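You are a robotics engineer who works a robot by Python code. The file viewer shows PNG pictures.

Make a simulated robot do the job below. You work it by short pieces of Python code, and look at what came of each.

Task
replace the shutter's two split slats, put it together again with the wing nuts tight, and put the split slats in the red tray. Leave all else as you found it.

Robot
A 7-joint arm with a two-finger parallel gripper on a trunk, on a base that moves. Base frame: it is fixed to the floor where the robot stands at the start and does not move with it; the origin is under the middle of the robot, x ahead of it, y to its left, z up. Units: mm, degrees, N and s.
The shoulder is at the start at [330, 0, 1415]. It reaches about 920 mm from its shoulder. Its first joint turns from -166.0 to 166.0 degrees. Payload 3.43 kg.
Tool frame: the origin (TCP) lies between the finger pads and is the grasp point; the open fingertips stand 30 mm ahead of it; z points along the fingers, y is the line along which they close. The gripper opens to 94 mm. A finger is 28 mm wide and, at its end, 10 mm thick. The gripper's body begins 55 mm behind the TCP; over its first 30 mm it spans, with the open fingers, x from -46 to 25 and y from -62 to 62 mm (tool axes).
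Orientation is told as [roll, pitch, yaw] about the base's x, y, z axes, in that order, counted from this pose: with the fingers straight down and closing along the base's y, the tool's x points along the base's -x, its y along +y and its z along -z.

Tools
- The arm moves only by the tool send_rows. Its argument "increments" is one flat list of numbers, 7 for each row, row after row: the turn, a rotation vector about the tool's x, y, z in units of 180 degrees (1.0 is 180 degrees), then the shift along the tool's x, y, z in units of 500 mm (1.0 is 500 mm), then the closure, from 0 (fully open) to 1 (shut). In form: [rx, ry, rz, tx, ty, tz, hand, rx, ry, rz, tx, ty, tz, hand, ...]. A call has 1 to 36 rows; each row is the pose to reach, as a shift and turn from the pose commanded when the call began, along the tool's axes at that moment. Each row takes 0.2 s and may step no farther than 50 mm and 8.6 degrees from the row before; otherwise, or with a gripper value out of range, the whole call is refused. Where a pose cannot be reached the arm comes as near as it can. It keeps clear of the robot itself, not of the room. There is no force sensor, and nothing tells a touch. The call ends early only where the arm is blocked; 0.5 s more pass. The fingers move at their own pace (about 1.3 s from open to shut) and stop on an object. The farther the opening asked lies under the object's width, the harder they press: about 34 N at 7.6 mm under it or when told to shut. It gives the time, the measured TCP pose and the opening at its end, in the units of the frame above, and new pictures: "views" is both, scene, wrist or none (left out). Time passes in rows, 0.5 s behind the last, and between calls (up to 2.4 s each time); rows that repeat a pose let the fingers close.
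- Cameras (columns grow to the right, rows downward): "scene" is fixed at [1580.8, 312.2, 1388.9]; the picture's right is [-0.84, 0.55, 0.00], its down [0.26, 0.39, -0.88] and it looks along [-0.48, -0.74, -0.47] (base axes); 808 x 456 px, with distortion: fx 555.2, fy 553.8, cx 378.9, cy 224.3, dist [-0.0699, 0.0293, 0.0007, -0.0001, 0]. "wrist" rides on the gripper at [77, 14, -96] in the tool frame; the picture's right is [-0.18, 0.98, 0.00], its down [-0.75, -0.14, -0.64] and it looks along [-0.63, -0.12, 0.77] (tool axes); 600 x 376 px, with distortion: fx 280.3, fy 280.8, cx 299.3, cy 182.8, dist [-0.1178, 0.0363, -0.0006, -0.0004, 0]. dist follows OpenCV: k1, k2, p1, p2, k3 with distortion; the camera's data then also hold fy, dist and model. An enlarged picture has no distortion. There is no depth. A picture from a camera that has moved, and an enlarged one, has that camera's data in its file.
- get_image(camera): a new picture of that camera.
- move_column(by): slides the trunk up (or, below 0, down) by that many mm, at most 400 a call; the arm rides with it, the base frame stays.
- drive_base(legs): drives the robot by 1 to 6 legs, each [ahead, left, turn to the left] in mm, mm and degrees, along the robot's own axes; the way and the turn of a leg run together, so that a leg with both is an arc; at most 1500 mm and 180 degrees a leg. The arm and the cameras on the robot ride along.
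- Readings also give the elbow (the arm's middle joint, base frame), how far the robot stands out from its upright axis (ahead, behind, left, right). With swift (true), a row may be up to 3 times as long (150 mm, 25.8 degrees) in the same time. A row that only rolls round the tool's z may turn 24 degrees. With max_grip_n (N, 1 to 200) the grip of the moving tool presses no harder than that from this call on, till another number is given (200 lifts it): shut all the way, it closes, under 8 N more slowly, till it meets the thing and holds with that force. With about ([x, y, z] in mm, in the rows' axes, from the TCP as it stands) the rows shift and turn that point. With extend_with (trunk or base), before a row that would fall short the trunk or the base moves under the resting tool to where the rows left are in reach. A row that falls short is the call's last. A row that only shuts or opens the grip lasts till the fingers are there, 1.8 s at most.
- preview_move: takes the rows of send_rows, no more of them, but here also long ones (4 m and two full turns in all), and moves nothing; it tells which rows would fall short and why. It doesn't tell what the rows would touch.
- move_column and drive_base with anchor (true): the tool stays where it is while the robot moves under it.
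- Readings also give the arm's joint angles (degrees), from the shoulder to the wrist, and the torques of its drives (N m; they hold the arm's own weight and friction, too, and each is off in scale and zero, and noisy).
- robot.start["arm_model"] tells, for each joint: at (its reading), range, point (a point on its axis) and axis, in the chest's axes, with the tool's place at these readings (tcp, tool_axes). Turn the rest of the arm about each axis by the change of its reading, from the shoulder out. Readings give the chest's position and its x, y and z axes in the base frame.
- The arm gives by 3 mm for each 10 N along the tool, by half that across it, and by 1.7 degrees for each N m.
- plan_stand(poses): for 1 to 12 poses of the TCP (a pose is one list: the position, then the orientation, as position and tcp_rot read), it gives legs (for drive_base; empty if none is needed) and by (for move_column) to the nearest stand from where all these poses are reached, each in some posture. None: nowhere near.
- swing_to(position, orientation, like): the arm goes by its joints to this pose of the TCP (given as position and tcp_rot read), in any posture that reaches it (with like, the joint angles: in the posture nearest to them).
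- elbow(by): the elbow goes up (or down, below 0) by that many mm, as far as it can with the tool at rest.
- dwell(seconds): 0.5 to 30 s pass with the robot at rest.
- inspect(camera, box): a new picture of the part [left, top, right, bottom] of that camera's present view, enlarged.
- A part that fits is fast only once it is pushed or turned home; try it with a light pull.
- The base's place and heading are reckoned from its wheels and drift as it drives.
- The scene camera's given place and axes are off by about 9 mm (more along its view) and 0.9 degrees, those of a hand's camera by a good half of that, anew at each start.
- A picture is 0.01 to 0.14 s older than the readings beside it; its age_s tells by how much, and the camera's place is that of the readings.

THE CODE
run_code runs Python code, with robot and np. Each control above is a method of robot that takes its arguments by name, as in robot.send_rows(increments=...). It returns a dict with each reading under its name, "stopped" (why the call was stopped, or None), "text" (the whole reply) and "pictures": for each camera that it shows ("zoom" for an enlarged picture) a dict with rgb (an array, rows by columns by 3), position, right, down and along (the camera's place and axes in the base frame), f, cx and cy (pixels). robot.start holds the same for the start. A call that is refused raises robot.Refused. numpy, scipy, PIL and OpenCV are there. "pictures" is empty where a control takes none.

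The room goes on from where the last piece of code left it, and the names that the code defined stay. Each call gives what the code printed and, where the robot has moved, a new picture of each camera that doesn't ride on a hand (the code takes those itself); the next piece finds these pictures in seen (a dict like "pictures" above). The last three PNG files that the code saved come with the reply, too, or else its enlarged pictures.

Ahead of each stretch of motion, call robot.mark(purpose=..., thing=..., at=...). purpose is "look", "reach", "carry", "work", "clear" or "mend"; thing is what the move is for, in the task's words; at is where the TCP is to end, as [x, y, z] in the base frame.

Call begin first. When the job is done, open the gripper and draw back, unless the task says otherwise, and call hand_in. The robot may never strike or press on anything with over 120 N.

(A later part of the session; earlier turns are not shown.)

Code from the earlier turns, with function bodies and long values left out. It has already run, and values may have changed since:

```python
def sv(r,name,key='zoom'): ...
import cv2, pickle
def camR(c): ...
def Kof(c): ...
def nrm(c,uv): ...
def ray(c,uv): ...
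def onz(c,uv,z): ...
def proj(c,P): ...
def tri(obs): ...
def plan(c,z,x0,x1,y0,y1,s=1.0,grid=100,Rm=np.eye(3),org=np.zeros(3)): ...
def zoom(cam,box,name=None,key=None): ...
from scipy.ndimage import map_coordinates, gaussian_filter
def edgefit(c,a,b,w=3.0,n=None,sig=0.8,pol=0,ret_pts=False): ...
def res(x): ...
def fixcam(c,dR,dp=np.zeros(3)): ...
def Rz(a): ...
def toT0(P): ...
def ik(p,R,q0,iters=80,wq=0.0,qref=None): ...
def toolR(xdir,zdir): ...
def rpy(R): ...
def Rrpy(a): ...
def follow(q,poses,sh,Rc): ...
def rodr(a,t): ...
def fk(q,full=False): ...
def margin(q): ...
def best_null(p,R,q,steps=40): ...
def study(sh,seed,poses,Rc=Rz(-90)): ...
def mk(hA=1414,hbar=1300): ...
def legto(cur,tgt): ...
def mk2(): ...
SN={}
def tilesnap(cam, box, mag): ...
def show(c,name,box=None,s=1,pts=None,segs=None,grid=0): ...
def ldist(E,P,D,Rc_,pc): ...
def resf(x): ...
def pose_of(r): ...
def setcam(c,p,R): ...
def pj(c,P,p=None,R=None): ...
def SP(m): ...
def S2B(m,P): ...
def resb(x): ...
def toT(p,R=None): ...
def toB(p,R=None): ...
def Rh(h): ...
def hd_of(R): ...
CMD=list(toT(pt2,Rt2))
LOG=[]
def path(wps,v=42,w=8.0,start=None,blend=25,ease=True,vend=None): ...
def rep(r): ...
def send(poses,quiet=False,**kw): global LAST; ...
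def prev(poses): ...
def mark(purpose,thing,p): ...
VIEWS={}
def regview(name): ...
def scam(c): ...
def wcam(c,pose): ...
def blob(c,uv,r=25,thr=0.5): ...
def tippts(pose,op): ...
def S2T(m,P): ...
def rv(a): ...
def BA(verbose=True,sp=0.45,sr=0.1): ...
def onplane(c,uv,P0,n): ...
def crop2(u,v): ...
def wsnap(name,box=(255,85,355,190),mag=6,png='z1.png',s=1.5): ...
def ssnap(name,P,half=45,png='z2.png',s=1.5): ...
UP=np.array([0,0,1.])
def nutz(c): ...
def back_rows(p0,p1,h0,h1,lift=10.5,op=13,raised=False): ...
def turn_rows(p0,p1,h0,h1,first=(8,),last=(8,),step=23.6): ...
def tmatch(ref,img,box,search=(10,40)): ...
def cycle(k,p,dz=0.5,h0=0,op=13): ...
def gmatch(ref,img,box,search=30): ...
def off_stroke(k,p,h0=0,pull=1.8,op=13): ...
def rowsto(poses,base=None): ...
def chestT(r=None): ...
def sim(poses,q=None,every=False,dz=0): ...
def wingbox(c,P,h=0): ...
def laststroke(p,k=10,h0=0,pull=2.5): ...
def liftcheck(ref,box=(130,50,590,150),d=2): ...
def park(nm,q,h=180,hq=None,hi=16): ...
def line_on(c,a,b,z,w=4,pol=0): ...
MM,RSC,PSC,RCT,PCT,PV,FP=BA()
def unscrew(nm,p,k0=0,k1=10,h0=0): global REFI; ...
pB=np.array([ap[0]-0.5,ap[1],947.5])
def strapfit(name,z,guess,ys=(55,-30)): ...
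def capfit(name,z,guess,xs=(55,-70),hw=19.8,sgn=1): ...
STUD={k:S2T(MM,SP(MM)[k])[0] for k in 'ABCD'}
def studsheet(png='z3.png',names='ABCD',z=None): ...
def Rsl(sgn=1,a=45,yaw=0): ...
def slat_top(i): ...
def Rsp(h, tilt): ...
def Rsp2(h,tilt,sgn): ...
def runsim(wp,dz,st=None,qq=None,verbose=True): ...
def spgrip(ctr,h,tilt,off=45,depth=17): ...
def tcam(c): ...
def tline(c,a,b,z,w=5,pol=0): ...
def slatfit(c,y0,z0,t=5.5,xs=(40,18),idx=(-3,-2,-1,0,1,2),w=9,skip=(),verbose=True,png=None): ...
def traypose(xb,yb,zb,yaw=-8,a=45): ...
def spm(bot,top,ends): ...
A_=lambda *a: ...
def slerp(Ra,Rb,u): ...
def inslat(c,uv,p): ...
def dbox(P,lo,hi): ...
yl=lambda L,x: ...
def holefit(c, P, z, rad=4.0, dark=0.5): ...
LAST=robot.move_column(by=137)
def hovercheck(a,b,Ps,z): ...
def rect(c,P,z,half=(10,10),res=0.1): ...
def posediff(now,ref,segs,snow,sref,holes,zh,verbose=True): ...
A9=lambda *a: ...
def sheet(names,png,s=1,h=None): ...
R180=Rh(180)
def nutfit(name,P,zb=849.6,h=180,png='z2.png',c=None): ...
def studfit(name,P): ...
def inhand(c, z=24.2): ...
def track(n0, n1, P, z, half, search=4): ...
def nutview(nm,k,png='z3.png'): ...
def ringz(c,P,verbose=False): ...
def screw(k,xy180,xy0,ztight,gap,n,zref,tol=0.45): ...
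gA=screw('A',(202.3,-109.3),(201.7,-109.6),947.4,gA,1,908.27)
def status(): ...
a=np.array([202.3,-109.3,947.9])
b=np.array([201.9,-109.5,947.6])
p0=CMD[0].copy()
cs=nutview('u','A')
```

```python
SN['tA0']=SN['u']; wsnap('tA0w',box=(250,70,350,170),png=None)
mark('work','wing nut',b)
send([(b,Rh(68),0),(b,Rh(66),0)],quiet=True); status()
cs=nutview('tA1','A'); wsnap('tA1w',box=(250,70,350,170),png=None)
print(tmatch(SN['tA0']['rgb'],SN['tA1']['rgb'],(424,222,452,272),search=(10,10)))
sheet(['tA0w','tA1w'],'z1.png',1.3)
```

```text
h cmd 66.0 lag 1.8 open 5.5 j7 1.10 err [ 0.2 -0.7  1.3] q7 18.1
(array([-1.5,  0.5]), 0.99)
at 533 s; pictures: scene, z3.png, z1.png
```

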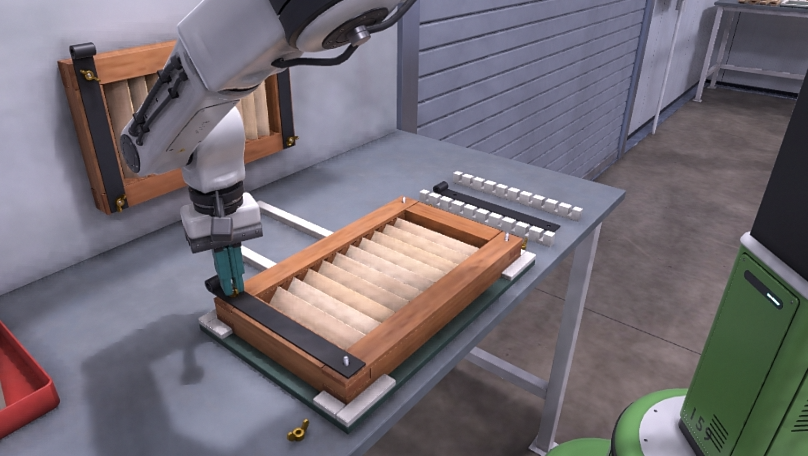

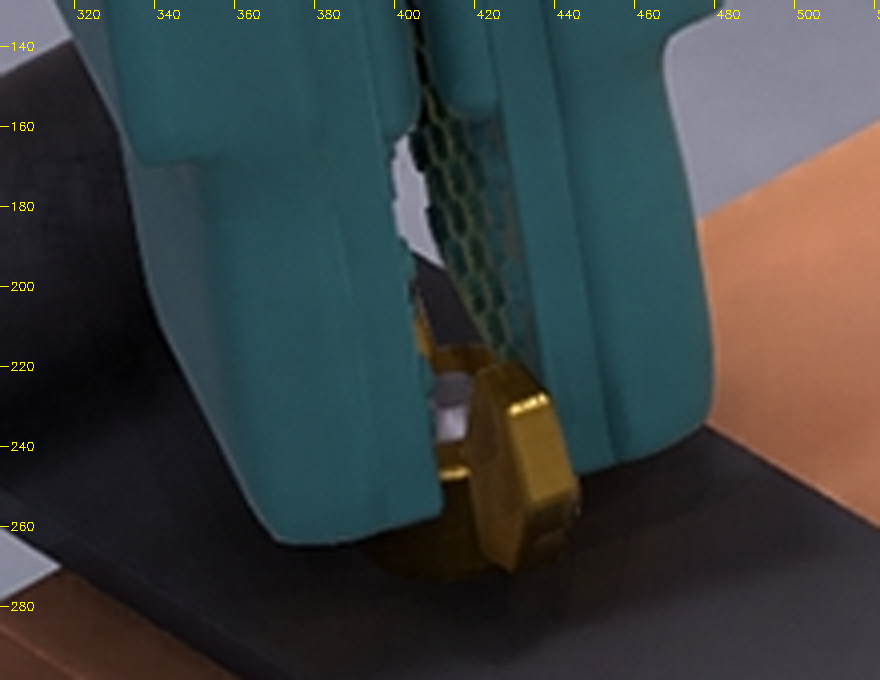

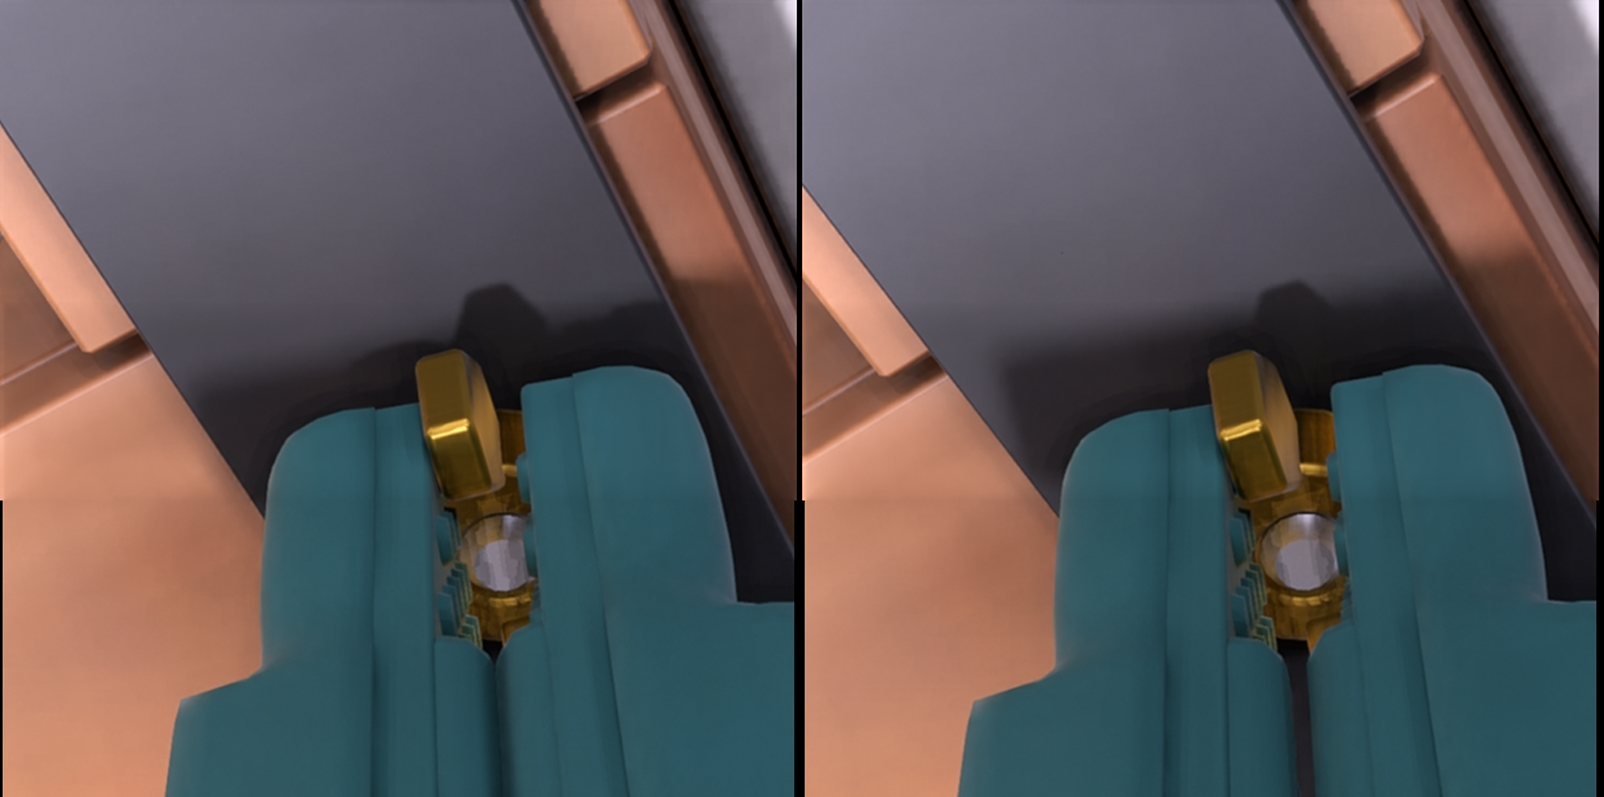

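```python
qn=np.array([282.0,108.0,889.8])
mark('clear','wing nut',b+16*UP)
send([(b,Rh(70),14),(b+6*UP,Rh(72),14),(b+15*UP,Rh(78),14)],quiet=True)
cs=nutview('tA2','A',png=None); print('height',ringz(cs,STUD['A'])-908.27); wsnap('tA2w',box=(250,60,350,170),png=None)
u=pj(cs,STUD['A'])[0]; bx=(int(u[0])-110,int(u[1])-100,int(u[0])+110,int(u[1])+70)
sheet([SN[n]['rgb'][bx[1]:bx[3],bx[0]:bx[2]] for n in ('tA0','tA1','tA2')],'z3.png',2.6)
print(tmatch(SN['tA1']['rgb'],SN['tA2']['rgb'],(424,222,452,272),search=(10,10)))
pp=path([([225,-60,972],Rh(100),14),([278,95,950],Rh(175),14),(qn+20*UP,R180,13,16)],blend=22,v=40,w=8.2)
s_=sim(pp); print(all(o[1] for o in s_),s_[-1][0].round(0),len(pp))
mark('reach','wing nut',qn); send(pp)
c=wsnap('nB1',box=(240,30,360,160),png='z1.png',s=1.0); nB=nutfit('nB1',qn)
```

```text
height 0.5
(array([ 2.  , -3.25]), 0.92)
True [-71.  82. 132.  89. -81. -48. -72.] 16
t 538.7 cmd [282.  108.  909.8] h 180.0 err [-0.4 -0.6  1.1] [-0.1  0.  -0.2] open 13.5 q [-73.8, 79.3, 127.9, 89.1, -77.3, -52.6, -71.1] tq [-0.21, 18.23, -6.59, -0.46, -0.92, -0.08, 0.18] el [ 227.  362. 1321.] chest z 1413.7 
nB1 ring [283.68 107.79] 6.31 hole [283.64 108.21] 3.33 wings [-0.84 -0.42] h 179.1
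at 539 s; pictures: scene, z3.png, z1.png, z2.png
```

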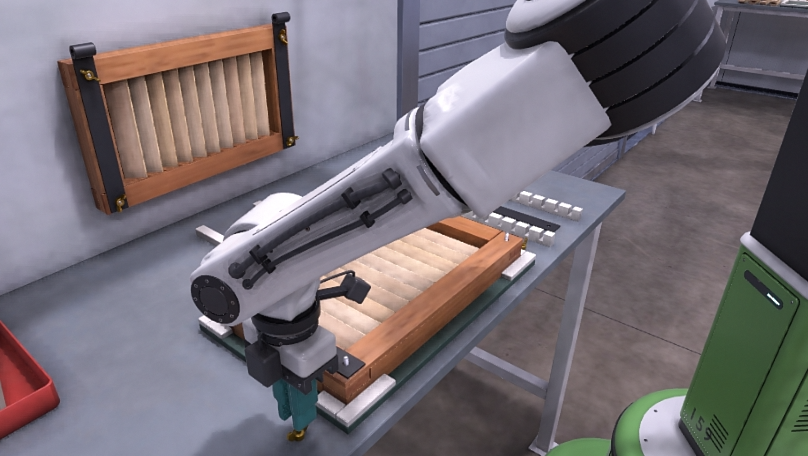

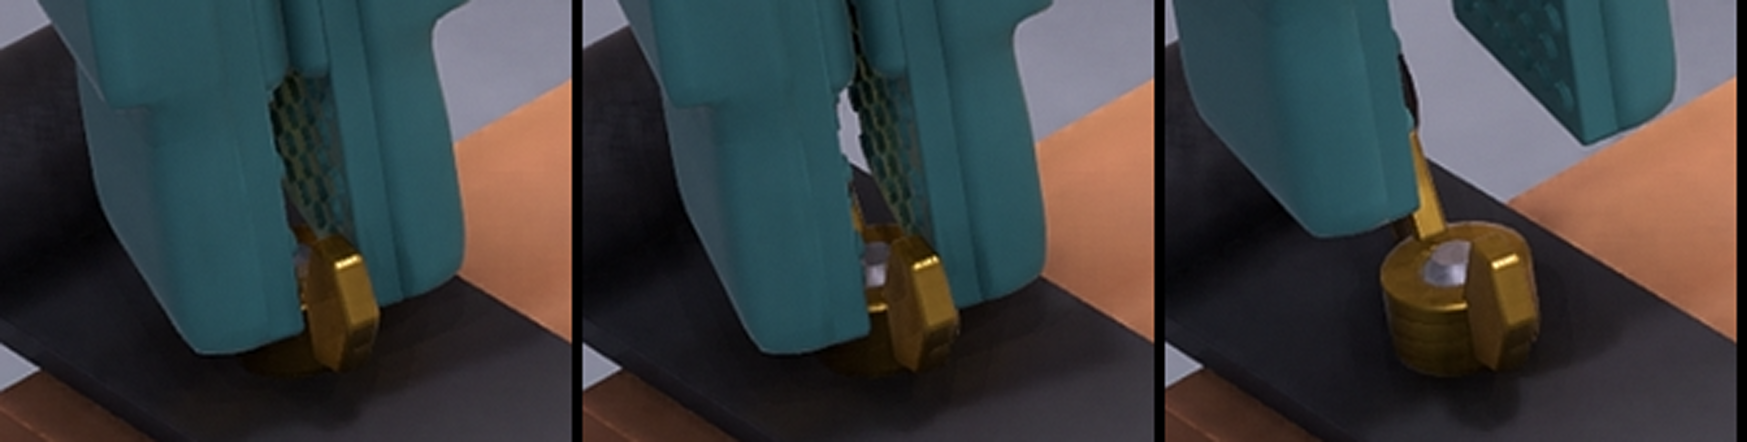

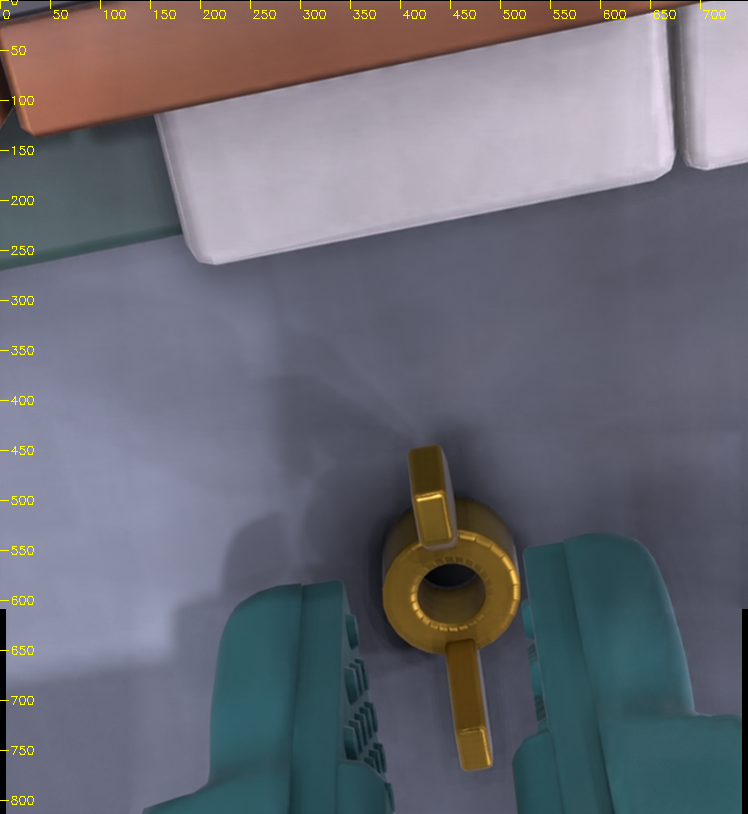

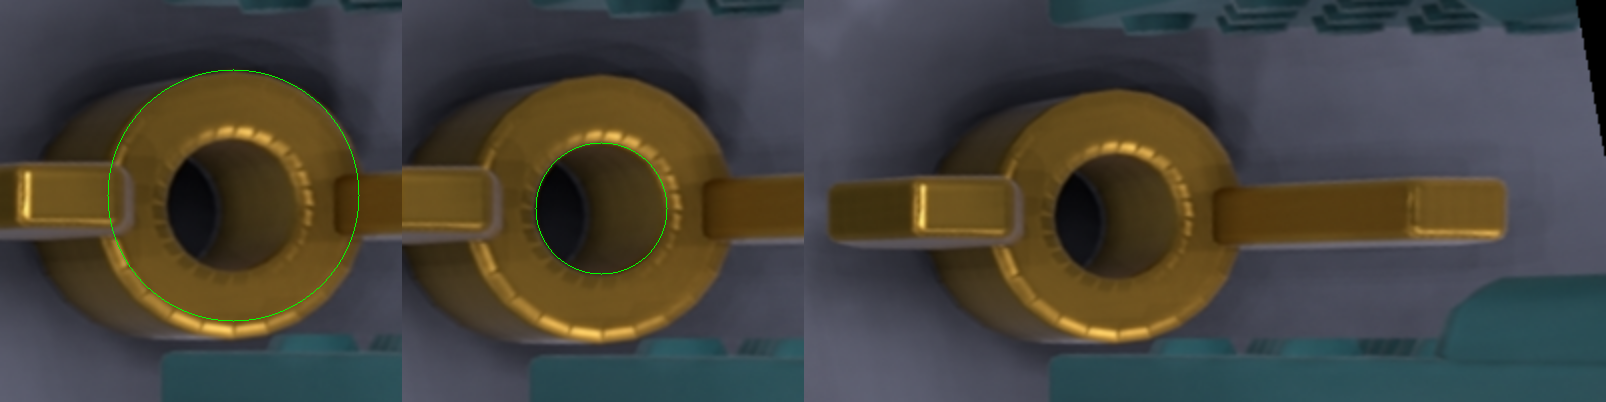

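```python
def crop_at(n,P,w=50,h=50,s=8):
    c=scam(SN[n]); u=pj(c,P)[0]; M=np.array([[s,0,-(u[0]-w)*s],[0,s,-(u[1]-h*0.7)*s]]); im=cv2.warpAffine(c['rgb'],M,(2*w*s,2*h*s),flags=cv2.INTER_CUBIC); return (255*(im/255.)**0.6).astype(np.uint8)
sheet([crop_at('sA0',STUD['A']),crop_at('tA2',STUD['A'])],'z1.png',1.0)
for n,h in (('A0',0),('tA2w',76)):
    c=wcam(SN[n],VIEWS[n]['cmd']); o=holefit(c,STUD['A'],915.0,rad=6.4); o3=holefit(c,o[0],915.0,rad=3.2); print(n,o[0].round(2),o[1],o3[0].round(2),o3[1])
sheet([cv2.resize(rect(wcam(SN[n],VIEWS[n]['cmd']),STUD['A'],915,half=(12,12),res=0.05),None,fx=1.6,fy=1.6) for n in ('A0','tA2w')],'z2.png',1.0)
```

```text
A0 [ 202.1  -109.14] 6.4 [ 202.1  -109.85] 3.2
tA2w [ 202.45 -110.65] 6.51 [ 202.45 -110.4 ] 3.2
at 539 s; pictures: z1.png, z2.png
```

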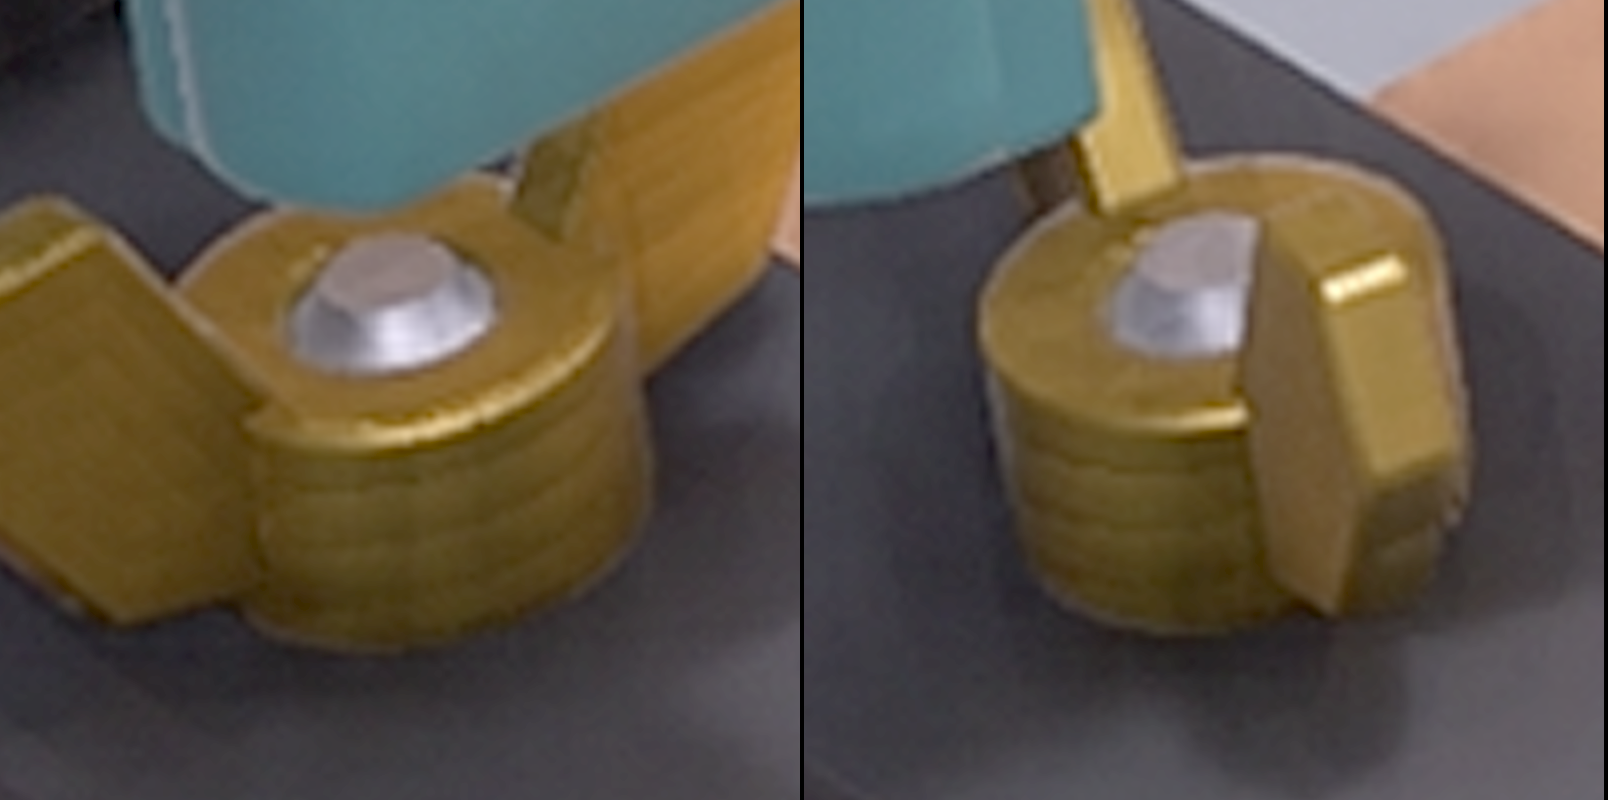

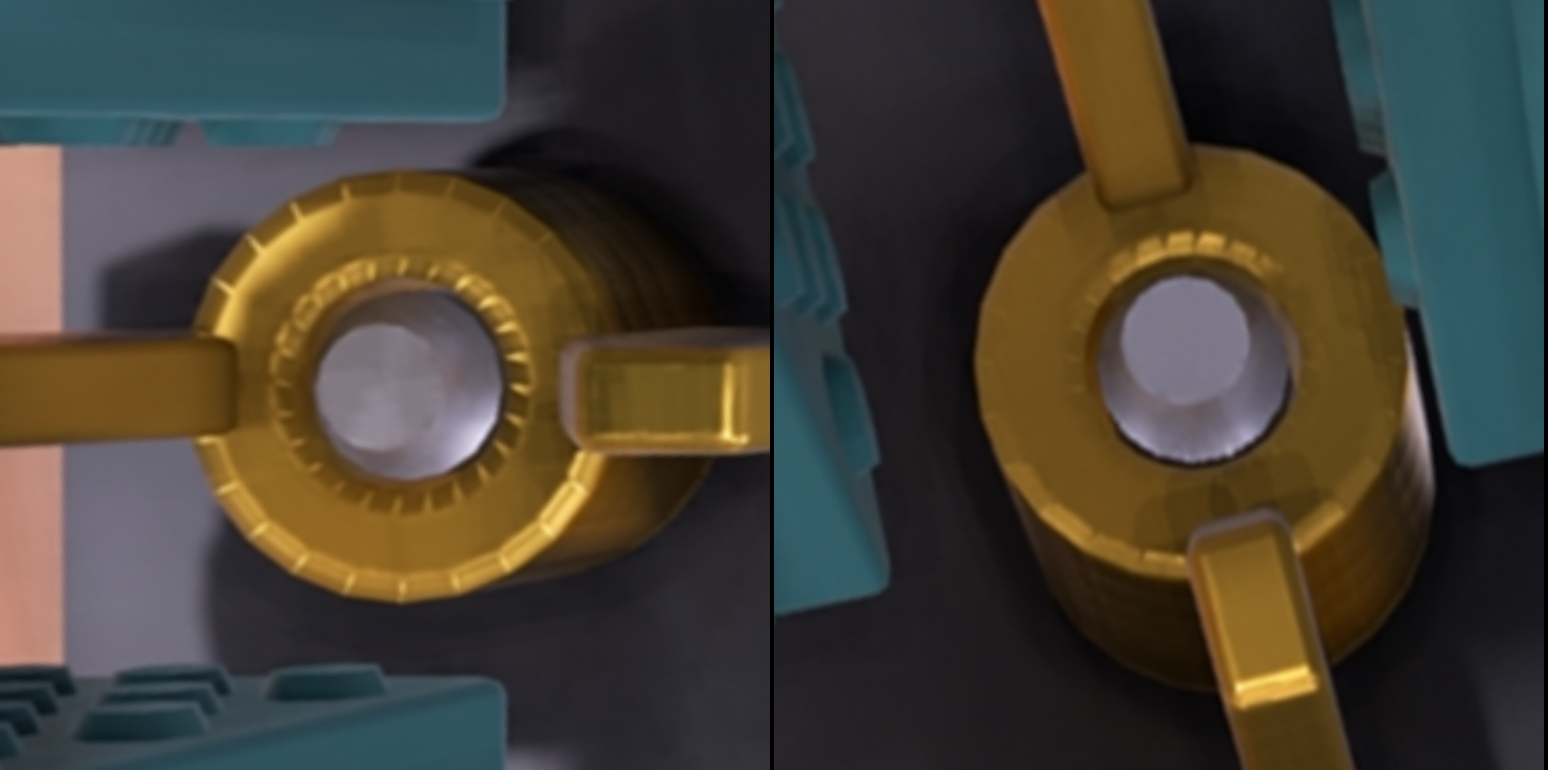

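```python
qn=np.array([283.7,108.2,888.8])
mark('reach','wing nut',qn)
send([(qn+13*UP,R180,13),(qn+4.5*UP,R180,13),(qn,R180,12),(qn,R180,0)],quiet=True)
assert 1.5<LAST['opening']<3.2
mark('carry','wing nut',pB+5*UP)
hv=pB+[26,0,17]
pp=path([(qn+[0,0,20],R180,0,10),([272,109.5,966],R180,0),(hv,R180,0,14)],blend=18,v=28)
send(pp)
c=wsnap('nB3',box=(240,10,360,140),png='z1.png',s=1.0); oB=studfit('nB3',STUD['B']); print('in hand',inhand(c))
```

```text
t 542.5 cmd [227.5 110.3 964.5] h 180.0 err [-1.4 -1.5  2.6] [-0.1  0.1 -0.2] open 2.3 q [-78.5, 82.7, 124.4, 105.5, -71.8, -59.5, -82.0] tq [0.62, 16.08, -6.53, -0.25, -0.97, -0.17, 0.05] el [ 219.  388. 1348.] chest z 1415.9 
stud [203.06 112.34] 1.97
in hand 19.600000000000122
at 543 s; pictures: scene, z1.png
```

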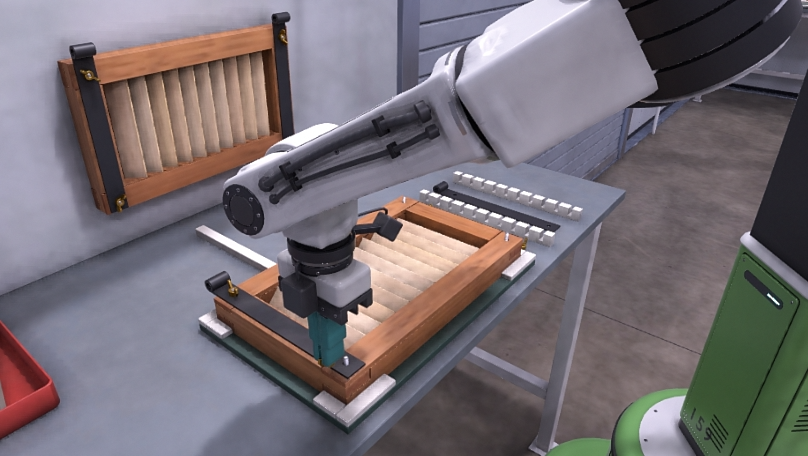

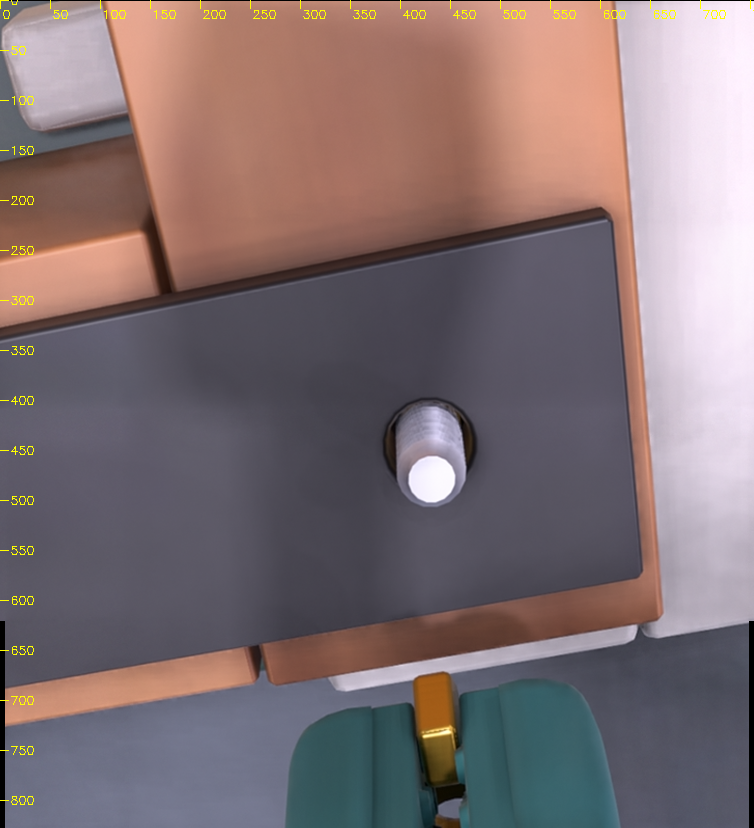

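```python
def inhand(c,z=24.2):
    ct=tcam(c); xs=np.arange(11,17.5,0.05); ys=np.linspace(-0.8,0.8,9); X,Y=np.meshgrid(xs,ys); uv=pj(ct,np.c_[X.ravel(),Y.ravel(),np.full(X.size,z)])
    I=map_coordinates(c['rgb'].astype(float).sum(2),[uv[:,1],uv[:,0]],order=1).reshape(X.shape).mean(0); return round(xs[np.argmax(gaussian_filter(I,2))],2)
print([(n,inhand(SN[n])) for n in ('nA3','nA6','nB3','pA','pB','pC','pD')])
pn=np.array([202.4,111.2,947.5])
mark('carry','wing nut',pn+5*UP)
send([(pn+[17,0,16.5],R180,0),(pn+[6,0,15],R180,0),(pn+[1,0,14.5],R180,0),(pn+13.5*UP,R180,0)])
c=wsnap('nB5',box=(240,10,360,140),png='z1.png',s=1.0)
print(track('nB3','nB5',(180,111),905.5,(9,23)))
cs=nutview('snB5','B'); print(ringz(cs,STUD['B'],True)-907.92)
```

```text
[('nA3', np.float64(14.4)), ('nA6', np.float64(14.4)), ('nB3', np.float64(13.3)), ('pA', np.float64(12.95)), ('pB', np.float64(13.25)), ('pC', np.float64(14.65)), ('pD', np.float64(13.05))]
t 543.8 cmd [202.4 111.2 961. ] h 180.0 err [ 0.5 -0.9  2.5] [-0.1  0.1 -0.2] open 2.3 q [-79.0, 82.0, 125.3, 109.3, -68.5, -60.3, -86.4] tq [0.23, 15.08, -6.03, 0.34, -0.96, 0.02, 0.14] el [ 215.  393. 1341.] chest z 1415.9 
(array([-0.8, -0.4]), 0.6)
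[920.95 920.95 921.   921.15 921.2  921.35]
13.150000000000091
at 544 s; pictures: scene, z1.png, z2.png, z3.png
```

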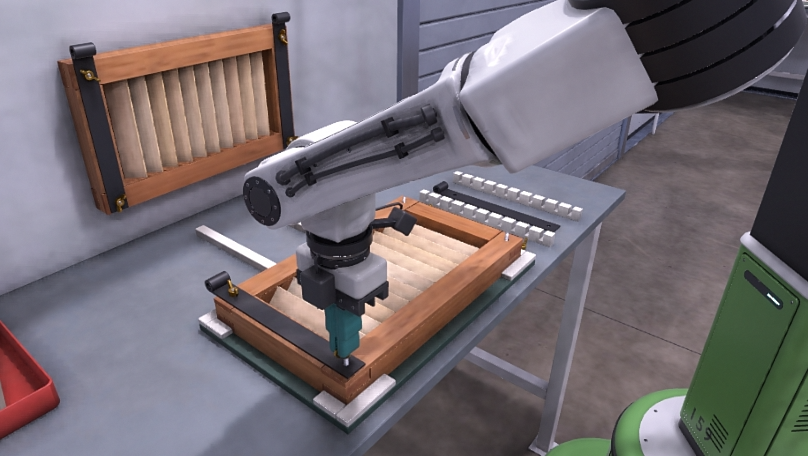

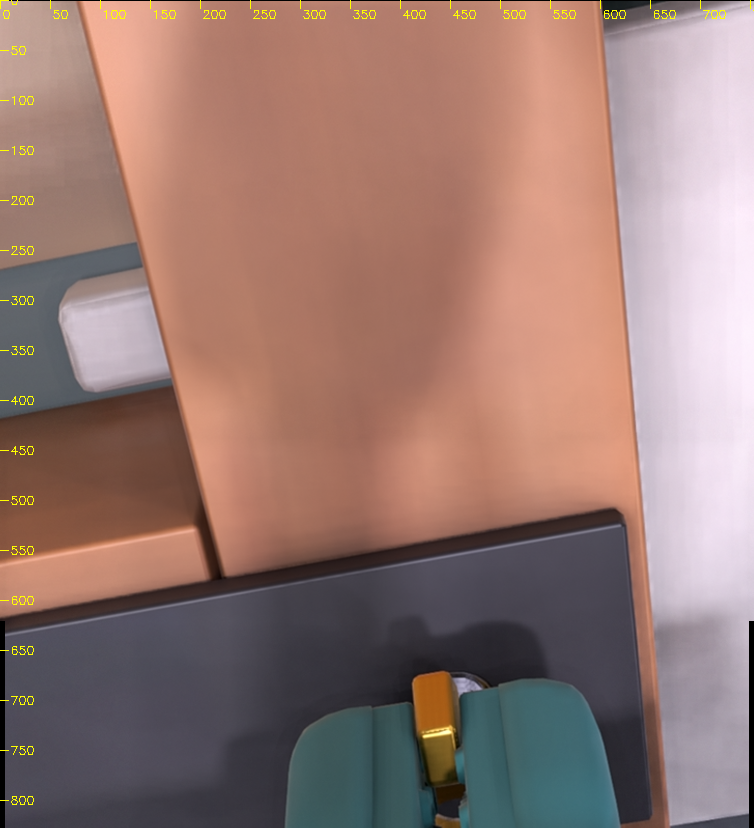

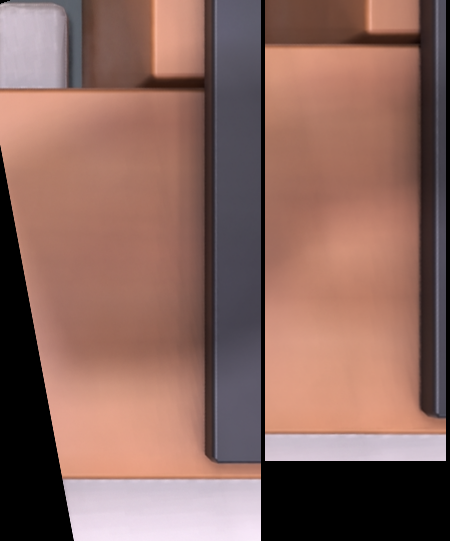

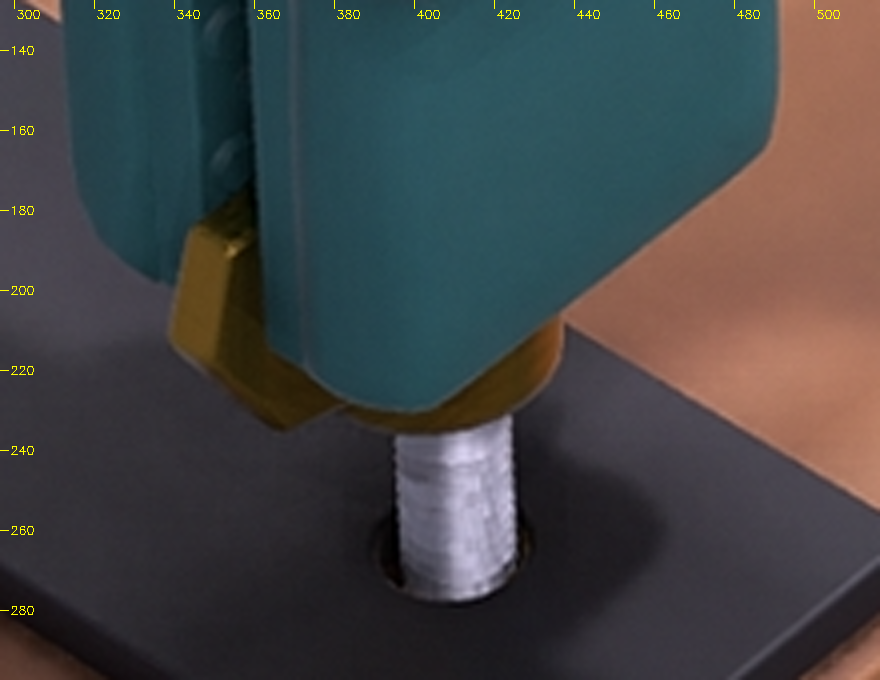

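```python
pn=np.array([201.9,111.9,947.5])
mark('carry','wing nut',pn+4.5*UP)
send([(pn+d*UP,R180,0) for d in (11.8,9.8,7.8,6,4.5)])
cs=nutview('snB6','B',png='z1.png'); z6=ringz(cs,STUD['B'],True)-907.92; print(z6)
if 4.5<z6<6.3:
    mark('work','wing nut',[201.5,110.6,951.8])
    send(turn_rows(pn+4.5*UP,np.array([201.5,110.6,951.8]),180,0,first=(4,8,14)))
    cs=nutview('snB7','B'); print(ringz(cs,STUD['B'],True)-907.92)
```

```text
t 545.1 cmd [201.9 111.9 952. ] h 180.0 err [-0.8 -0.4  2. ] [-0.2  0.1 -0.2] open 2.3 q [-78.5, 82.3, 126.3, 109.1, -68.5, -59.1, -86.9] tq [-0.41, 15.16, -4.11, 0.29, -0.78, -0.22, 0.13] el [ 221.  391. 1338.] chest z 1409.8 
[910.75 913.3  913.25 913.25 913.2  913.1 ]
5.300000000000068
t 547.8 cmd [201.5 110.6 951.8] h 0.0 err [-0.4 -0.   2.2] [ 0.3 -0.2  0.1] open 2.3 q [-77.4, 82.6, 127.0, 108.7, -68.2, -58.6, 91.8] tq [0.72, 13.51, -5.63, 1.51, -1.16, 0.61, 0.11] el [ 222.  383. 1345.] chest z 1413.5 
[910.85 912.65 912.9  913.   913.   912.95]
5.0
at 548 s; pictures: scene, z1.png, z3.png
```

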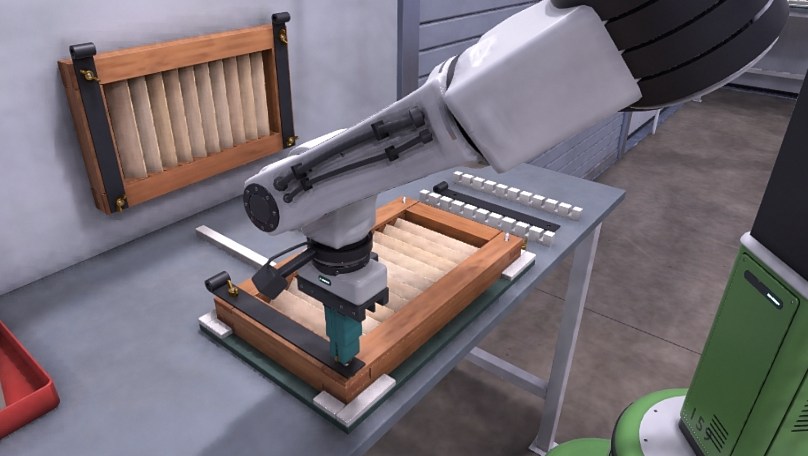

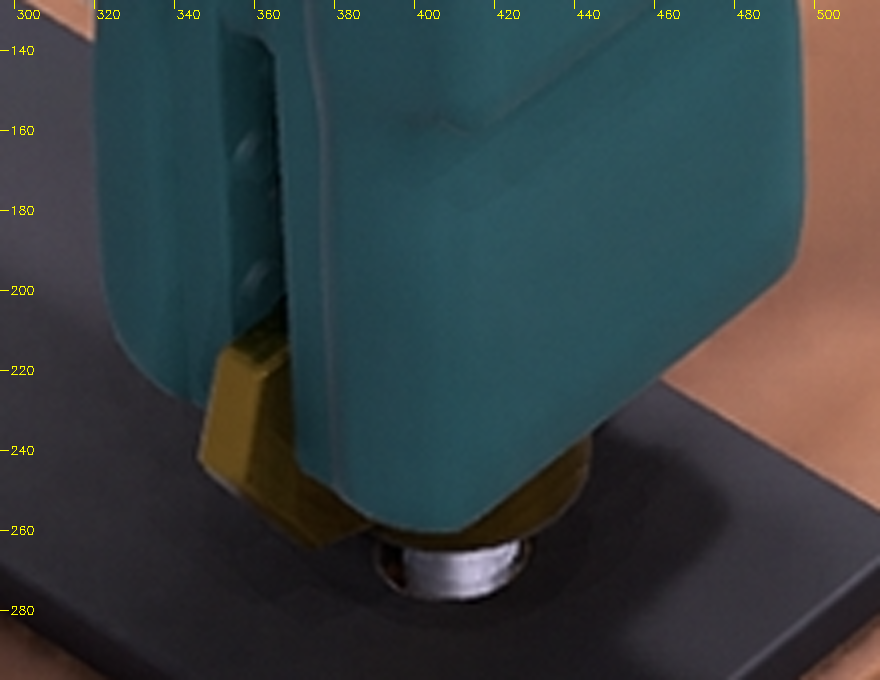

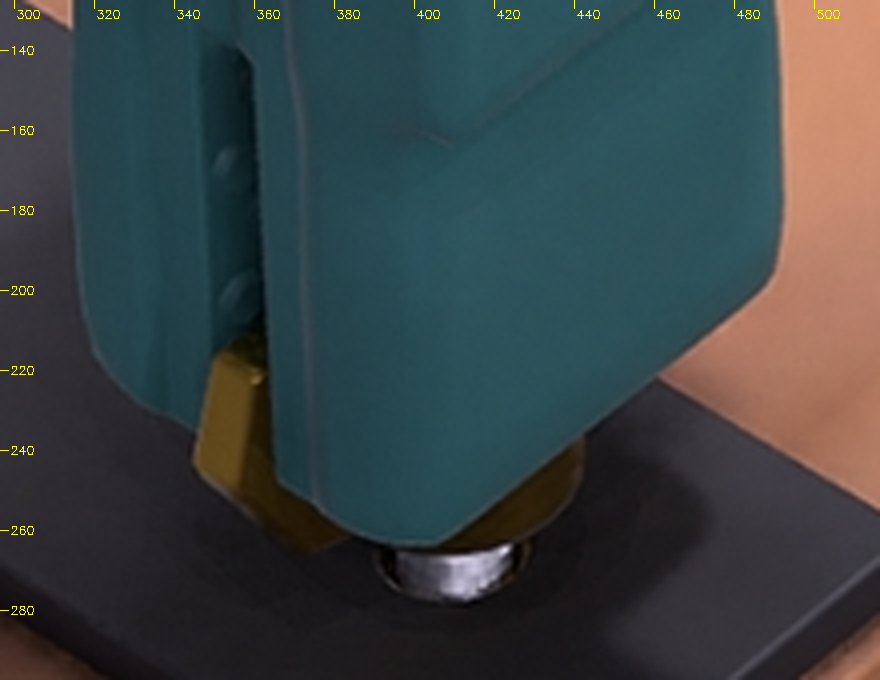

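```python
XB180,XB0=(201.9,111.5),(201.4,110.9)
gB=screw('B',XB180,XB0,947.6,5.0,9,907.92,tol=0.6)
```

```text
gap 4.5 seen 0.85 open 2.3 j7 0.08 err [0.7 0.4 0.1] h -0.3
CHECK
at 554 s; pictures: scene, z3.png
```

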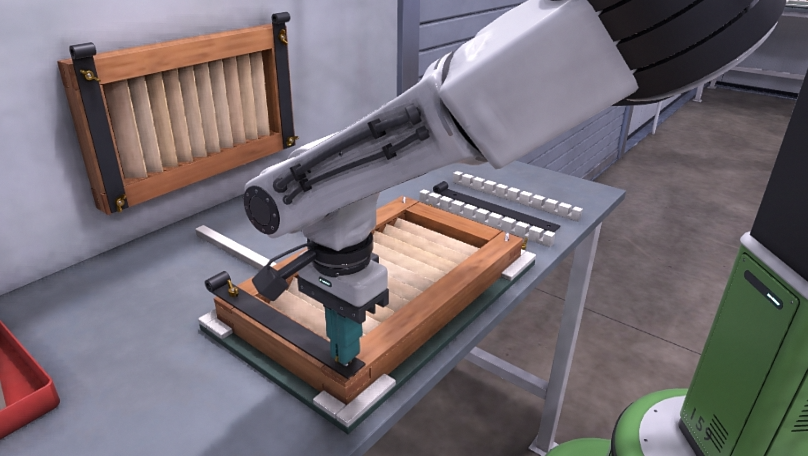

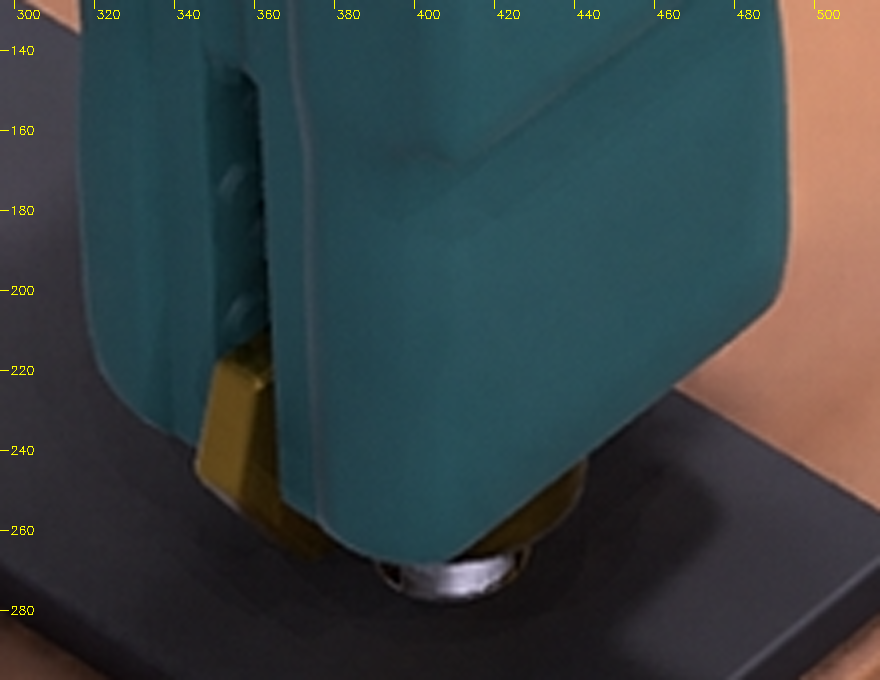

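```python
def screw(k,xy180,xy0,ztight,gap,n,ref,gap0,box,tol=0.6):
    for i in range(n):
        a=np.r_[xy180,ztight+gap]; b=np.r_[xy0,ztight+gap-0.5]; p0=CMD[0].copy()
        mark('work','wing nut',b)
        send([(p0,Rh(0),13)]+back_rows(p0,a,0,180)+[(a,Rh(180),0)]+turn_rows(a,b,180,0),quiet=True); gap-=0.5
        cs=nutview('u',k,png='z3.png'); pxm=(pj(cs,STUD[k]+[17,0,1])-pj(cs,STUD[k]+[17,0,0]))[0]
        d,mx=tmatch(SN['u']['rgb'],SN[ref]['rgb'],tuple(np.array(box)+np.tile(-pxm*(gap0-gap),2).round().astype(int)),search=(10,34)); z=gap0-d[1]/pxm[1]
        e=toT(*pose_of(LAST)); print('gap %.1f seen %.2f (%.2f) open %.1f j7 %.2f err %s h %.1f'%(gap,z,mx,LAST['opening'],LAST['joint torques'][-1],(e[0]-CMD[0]).round(1),hd_of(e[1])))
        if abs(z-gap)>tol or LAST['opening']>3.0: print('CHECK'); break
    return gap
print(tmatch(SN['snB7']['rgb'],SN['u']['rgb'],(338,216,362,256),search=(10,10)))
gB=screw('B',XB180,XB0,947.6,4.5,8,'snB7',5.0,(338,216,362,256))
```

```text
(array([0.5 , 1.75]), 1.0)
gap 4.0 seen 4.28 (1.00) open 2.3 j7 -0.05 err [ 0.7 -1.3  0.4] h 0.0
gap 3.5 seen 3.56 (1.00) open 2.3 j7 0.06 err [ 0.8 -0.9  0.9] h -0.3
gap 3.0 seen 3.29 (0.93) open 2.3 j7 0.22 err [ 2.1 -0.6  2.1] h -0.3
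gap 2.5 seen 2.83 (0.99) open 2.3 j7 0.09 err [ 0.  -1.5  1.9] h -0.2
gap 2.0 seen 2.37 (0.99) open 2.3 j7 0.09 err [ 0.3 -1.3  1.9] h -0.3
gap 1.5 seen 1.85 (0.99) open 2.3 j7 0.14 err [ 0.6 -0.9  1.3] h -0.2
gap 1.0 seen 1.00 (1.00) open 2.3 j7 0.14 err [-0.8 -0.4  1.6] h -0.2
gap 0.5 seen 0.93 (0.99) open 2.3 j7 0.17 err [ 1.5 -0.1  2.1] h -0.1
at 602 s; pictures: scene, z3.png
```

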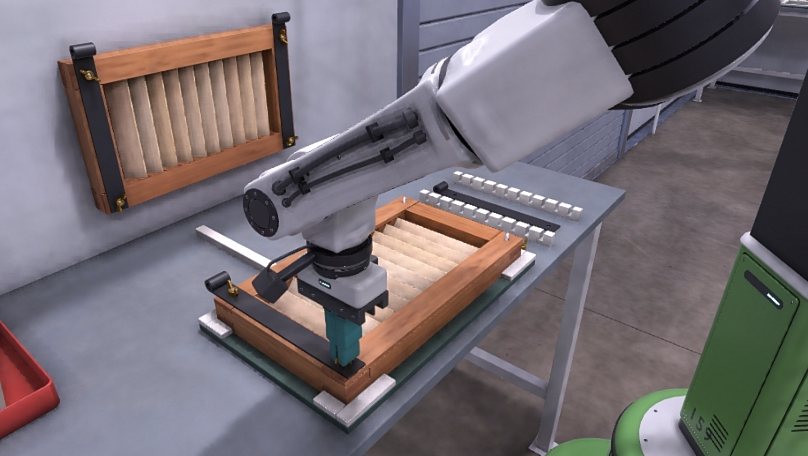

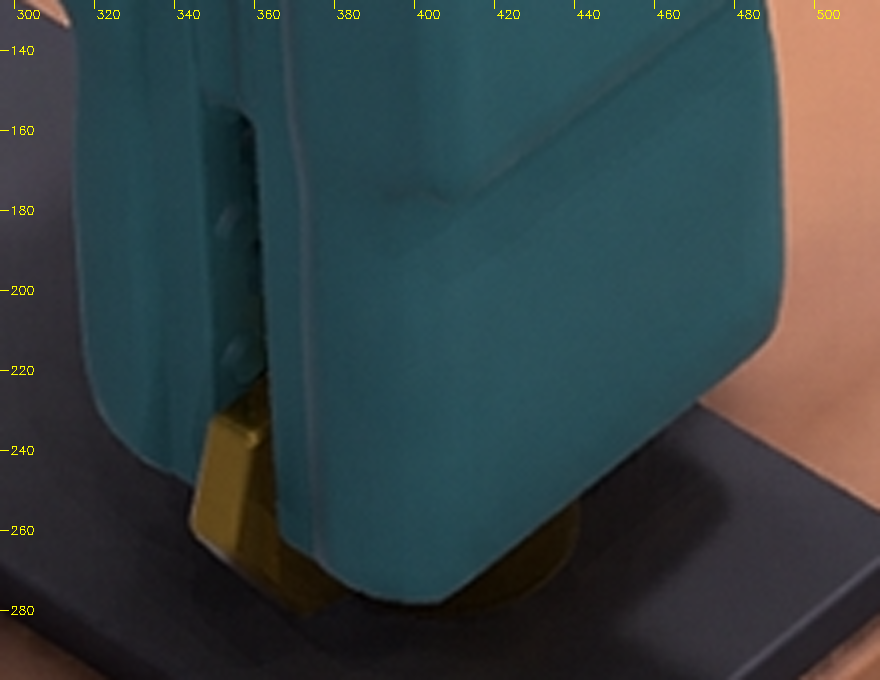

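```python
def tighten(xy180,xy0,ztight,h1=104,step=9):
    a=np.r_[xy180,ztight+0.5]; e=np.r_[xy0,ztight]; at=lambda h: a+(e-a)*(180-h)/180; p0=CMD[0].copy()
    mark('work','wing nut',at(h1))
    send([(p0,Rh(0),13)]+back_rows(p0,a,0,180)+[(a,Rh(180),0)]+turn_rows(a,at(h1),180,h1),quiet=True); lag,tq=status(); h=h1
    while LAST['opening']<4.6 and h>-20:
        st_=step if LAST['opening']<2.8 else 5
        send([(at(h-st_/2),Rh(h-st_/2),0),(at(h-st_),Rh(h-st_),0)],quiet=True); h-=st_; lag,tq=status()
    return h
hB=tighten(XB180,XB0,947.6)
cs=nutview('tB1','B'); wsnap('tB1w',box=(250,70,350,170),png='z1.png',s=1.3)
```

```text
h cmd 104.0 lag 1.0 open 2.6 j7 0.64 err [ 0.7 -0.5  3.7] q7 -3.1
h cmd 95.0 lag 1.5 open 2.6 j7 0.72 err [ 0.8 -0.5  3.7] q7 4.3
h cmd 86.0 lag 1.5 open 2.6 j7 0.76 err [ 0.9 -0.5  3.7] q7 12.2
h cmd 77.0 lag 1.4 open 3.8 j7 0.98 err [ 0.8 -0.5  3.7] q7 20.2
h cmd 72.0 lag 1.7 open 4.2 j7 0.87 err [ 0.9 -0.5  3.7] q7 24.3
h cmd 67.0 lag 1.9 open 5.6 j7 1.06 err [ 1.  -0.6  3.6] q7 28.9
at 611 s; pictures: scene, z3.png, z1.png
```

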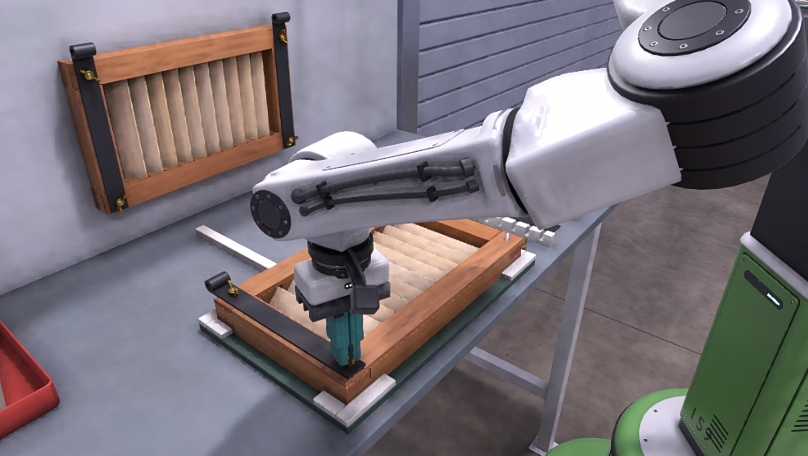

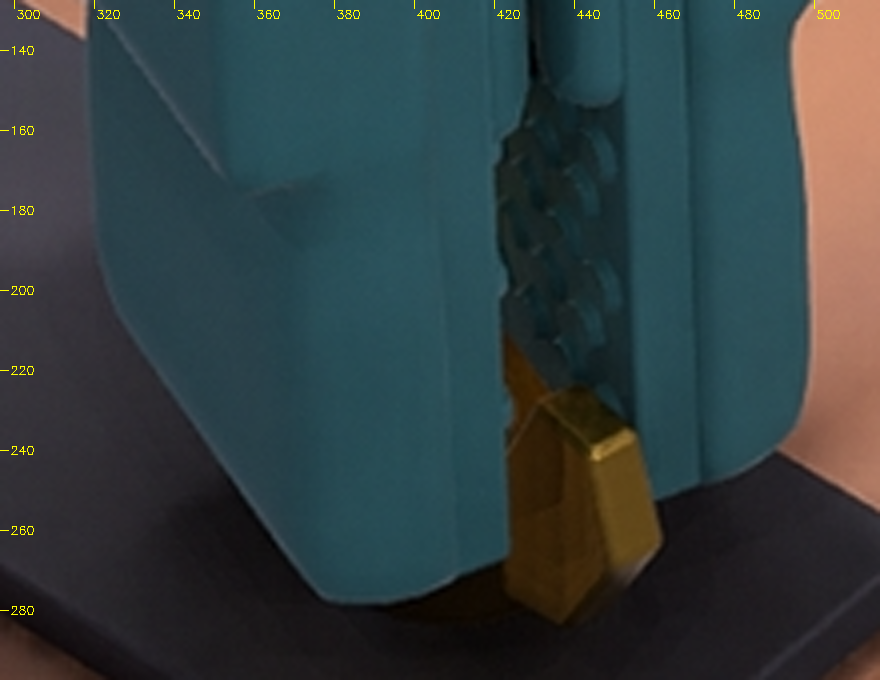

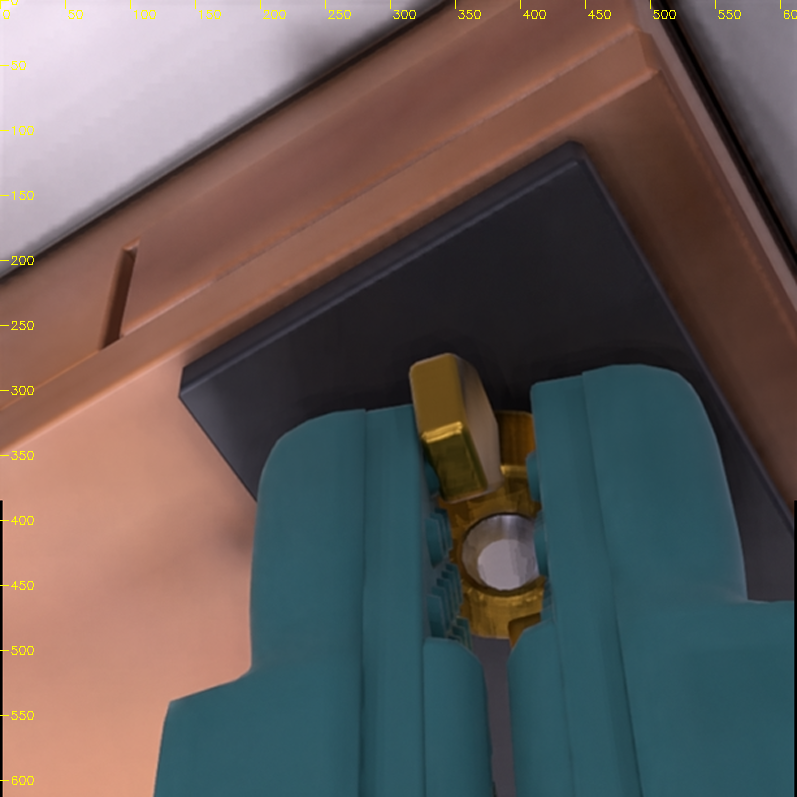

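```python
b=CMD[0].copy()
mark('clear','wing nut',b+16*UP)
send([(b,Rh(71),14),(b+6*UP,Rh(73),14),(b+16*UP,Rh(78),16)],quiet=True)
cs=nutview('tB2','B',png=None); wsnap('tB2w',box=(250,60,350,170),png=None)
sheet([crop_at('sB0',STUD['B']),crop_at('tB2',STUD['B'])],'z1.png',1.0)
sheet([cv2.resize(rect(wcam(SN[n],VIEWS[n]['cmd']),STUD['B'],915,half=(12,12),res=0.05),None,fx=1.6,fy=1.6) for n in ('B0','tB2w')],'z2.png',1.0)
```

```text
at 613 s; pictures: scene, z1.png, z2.png
```

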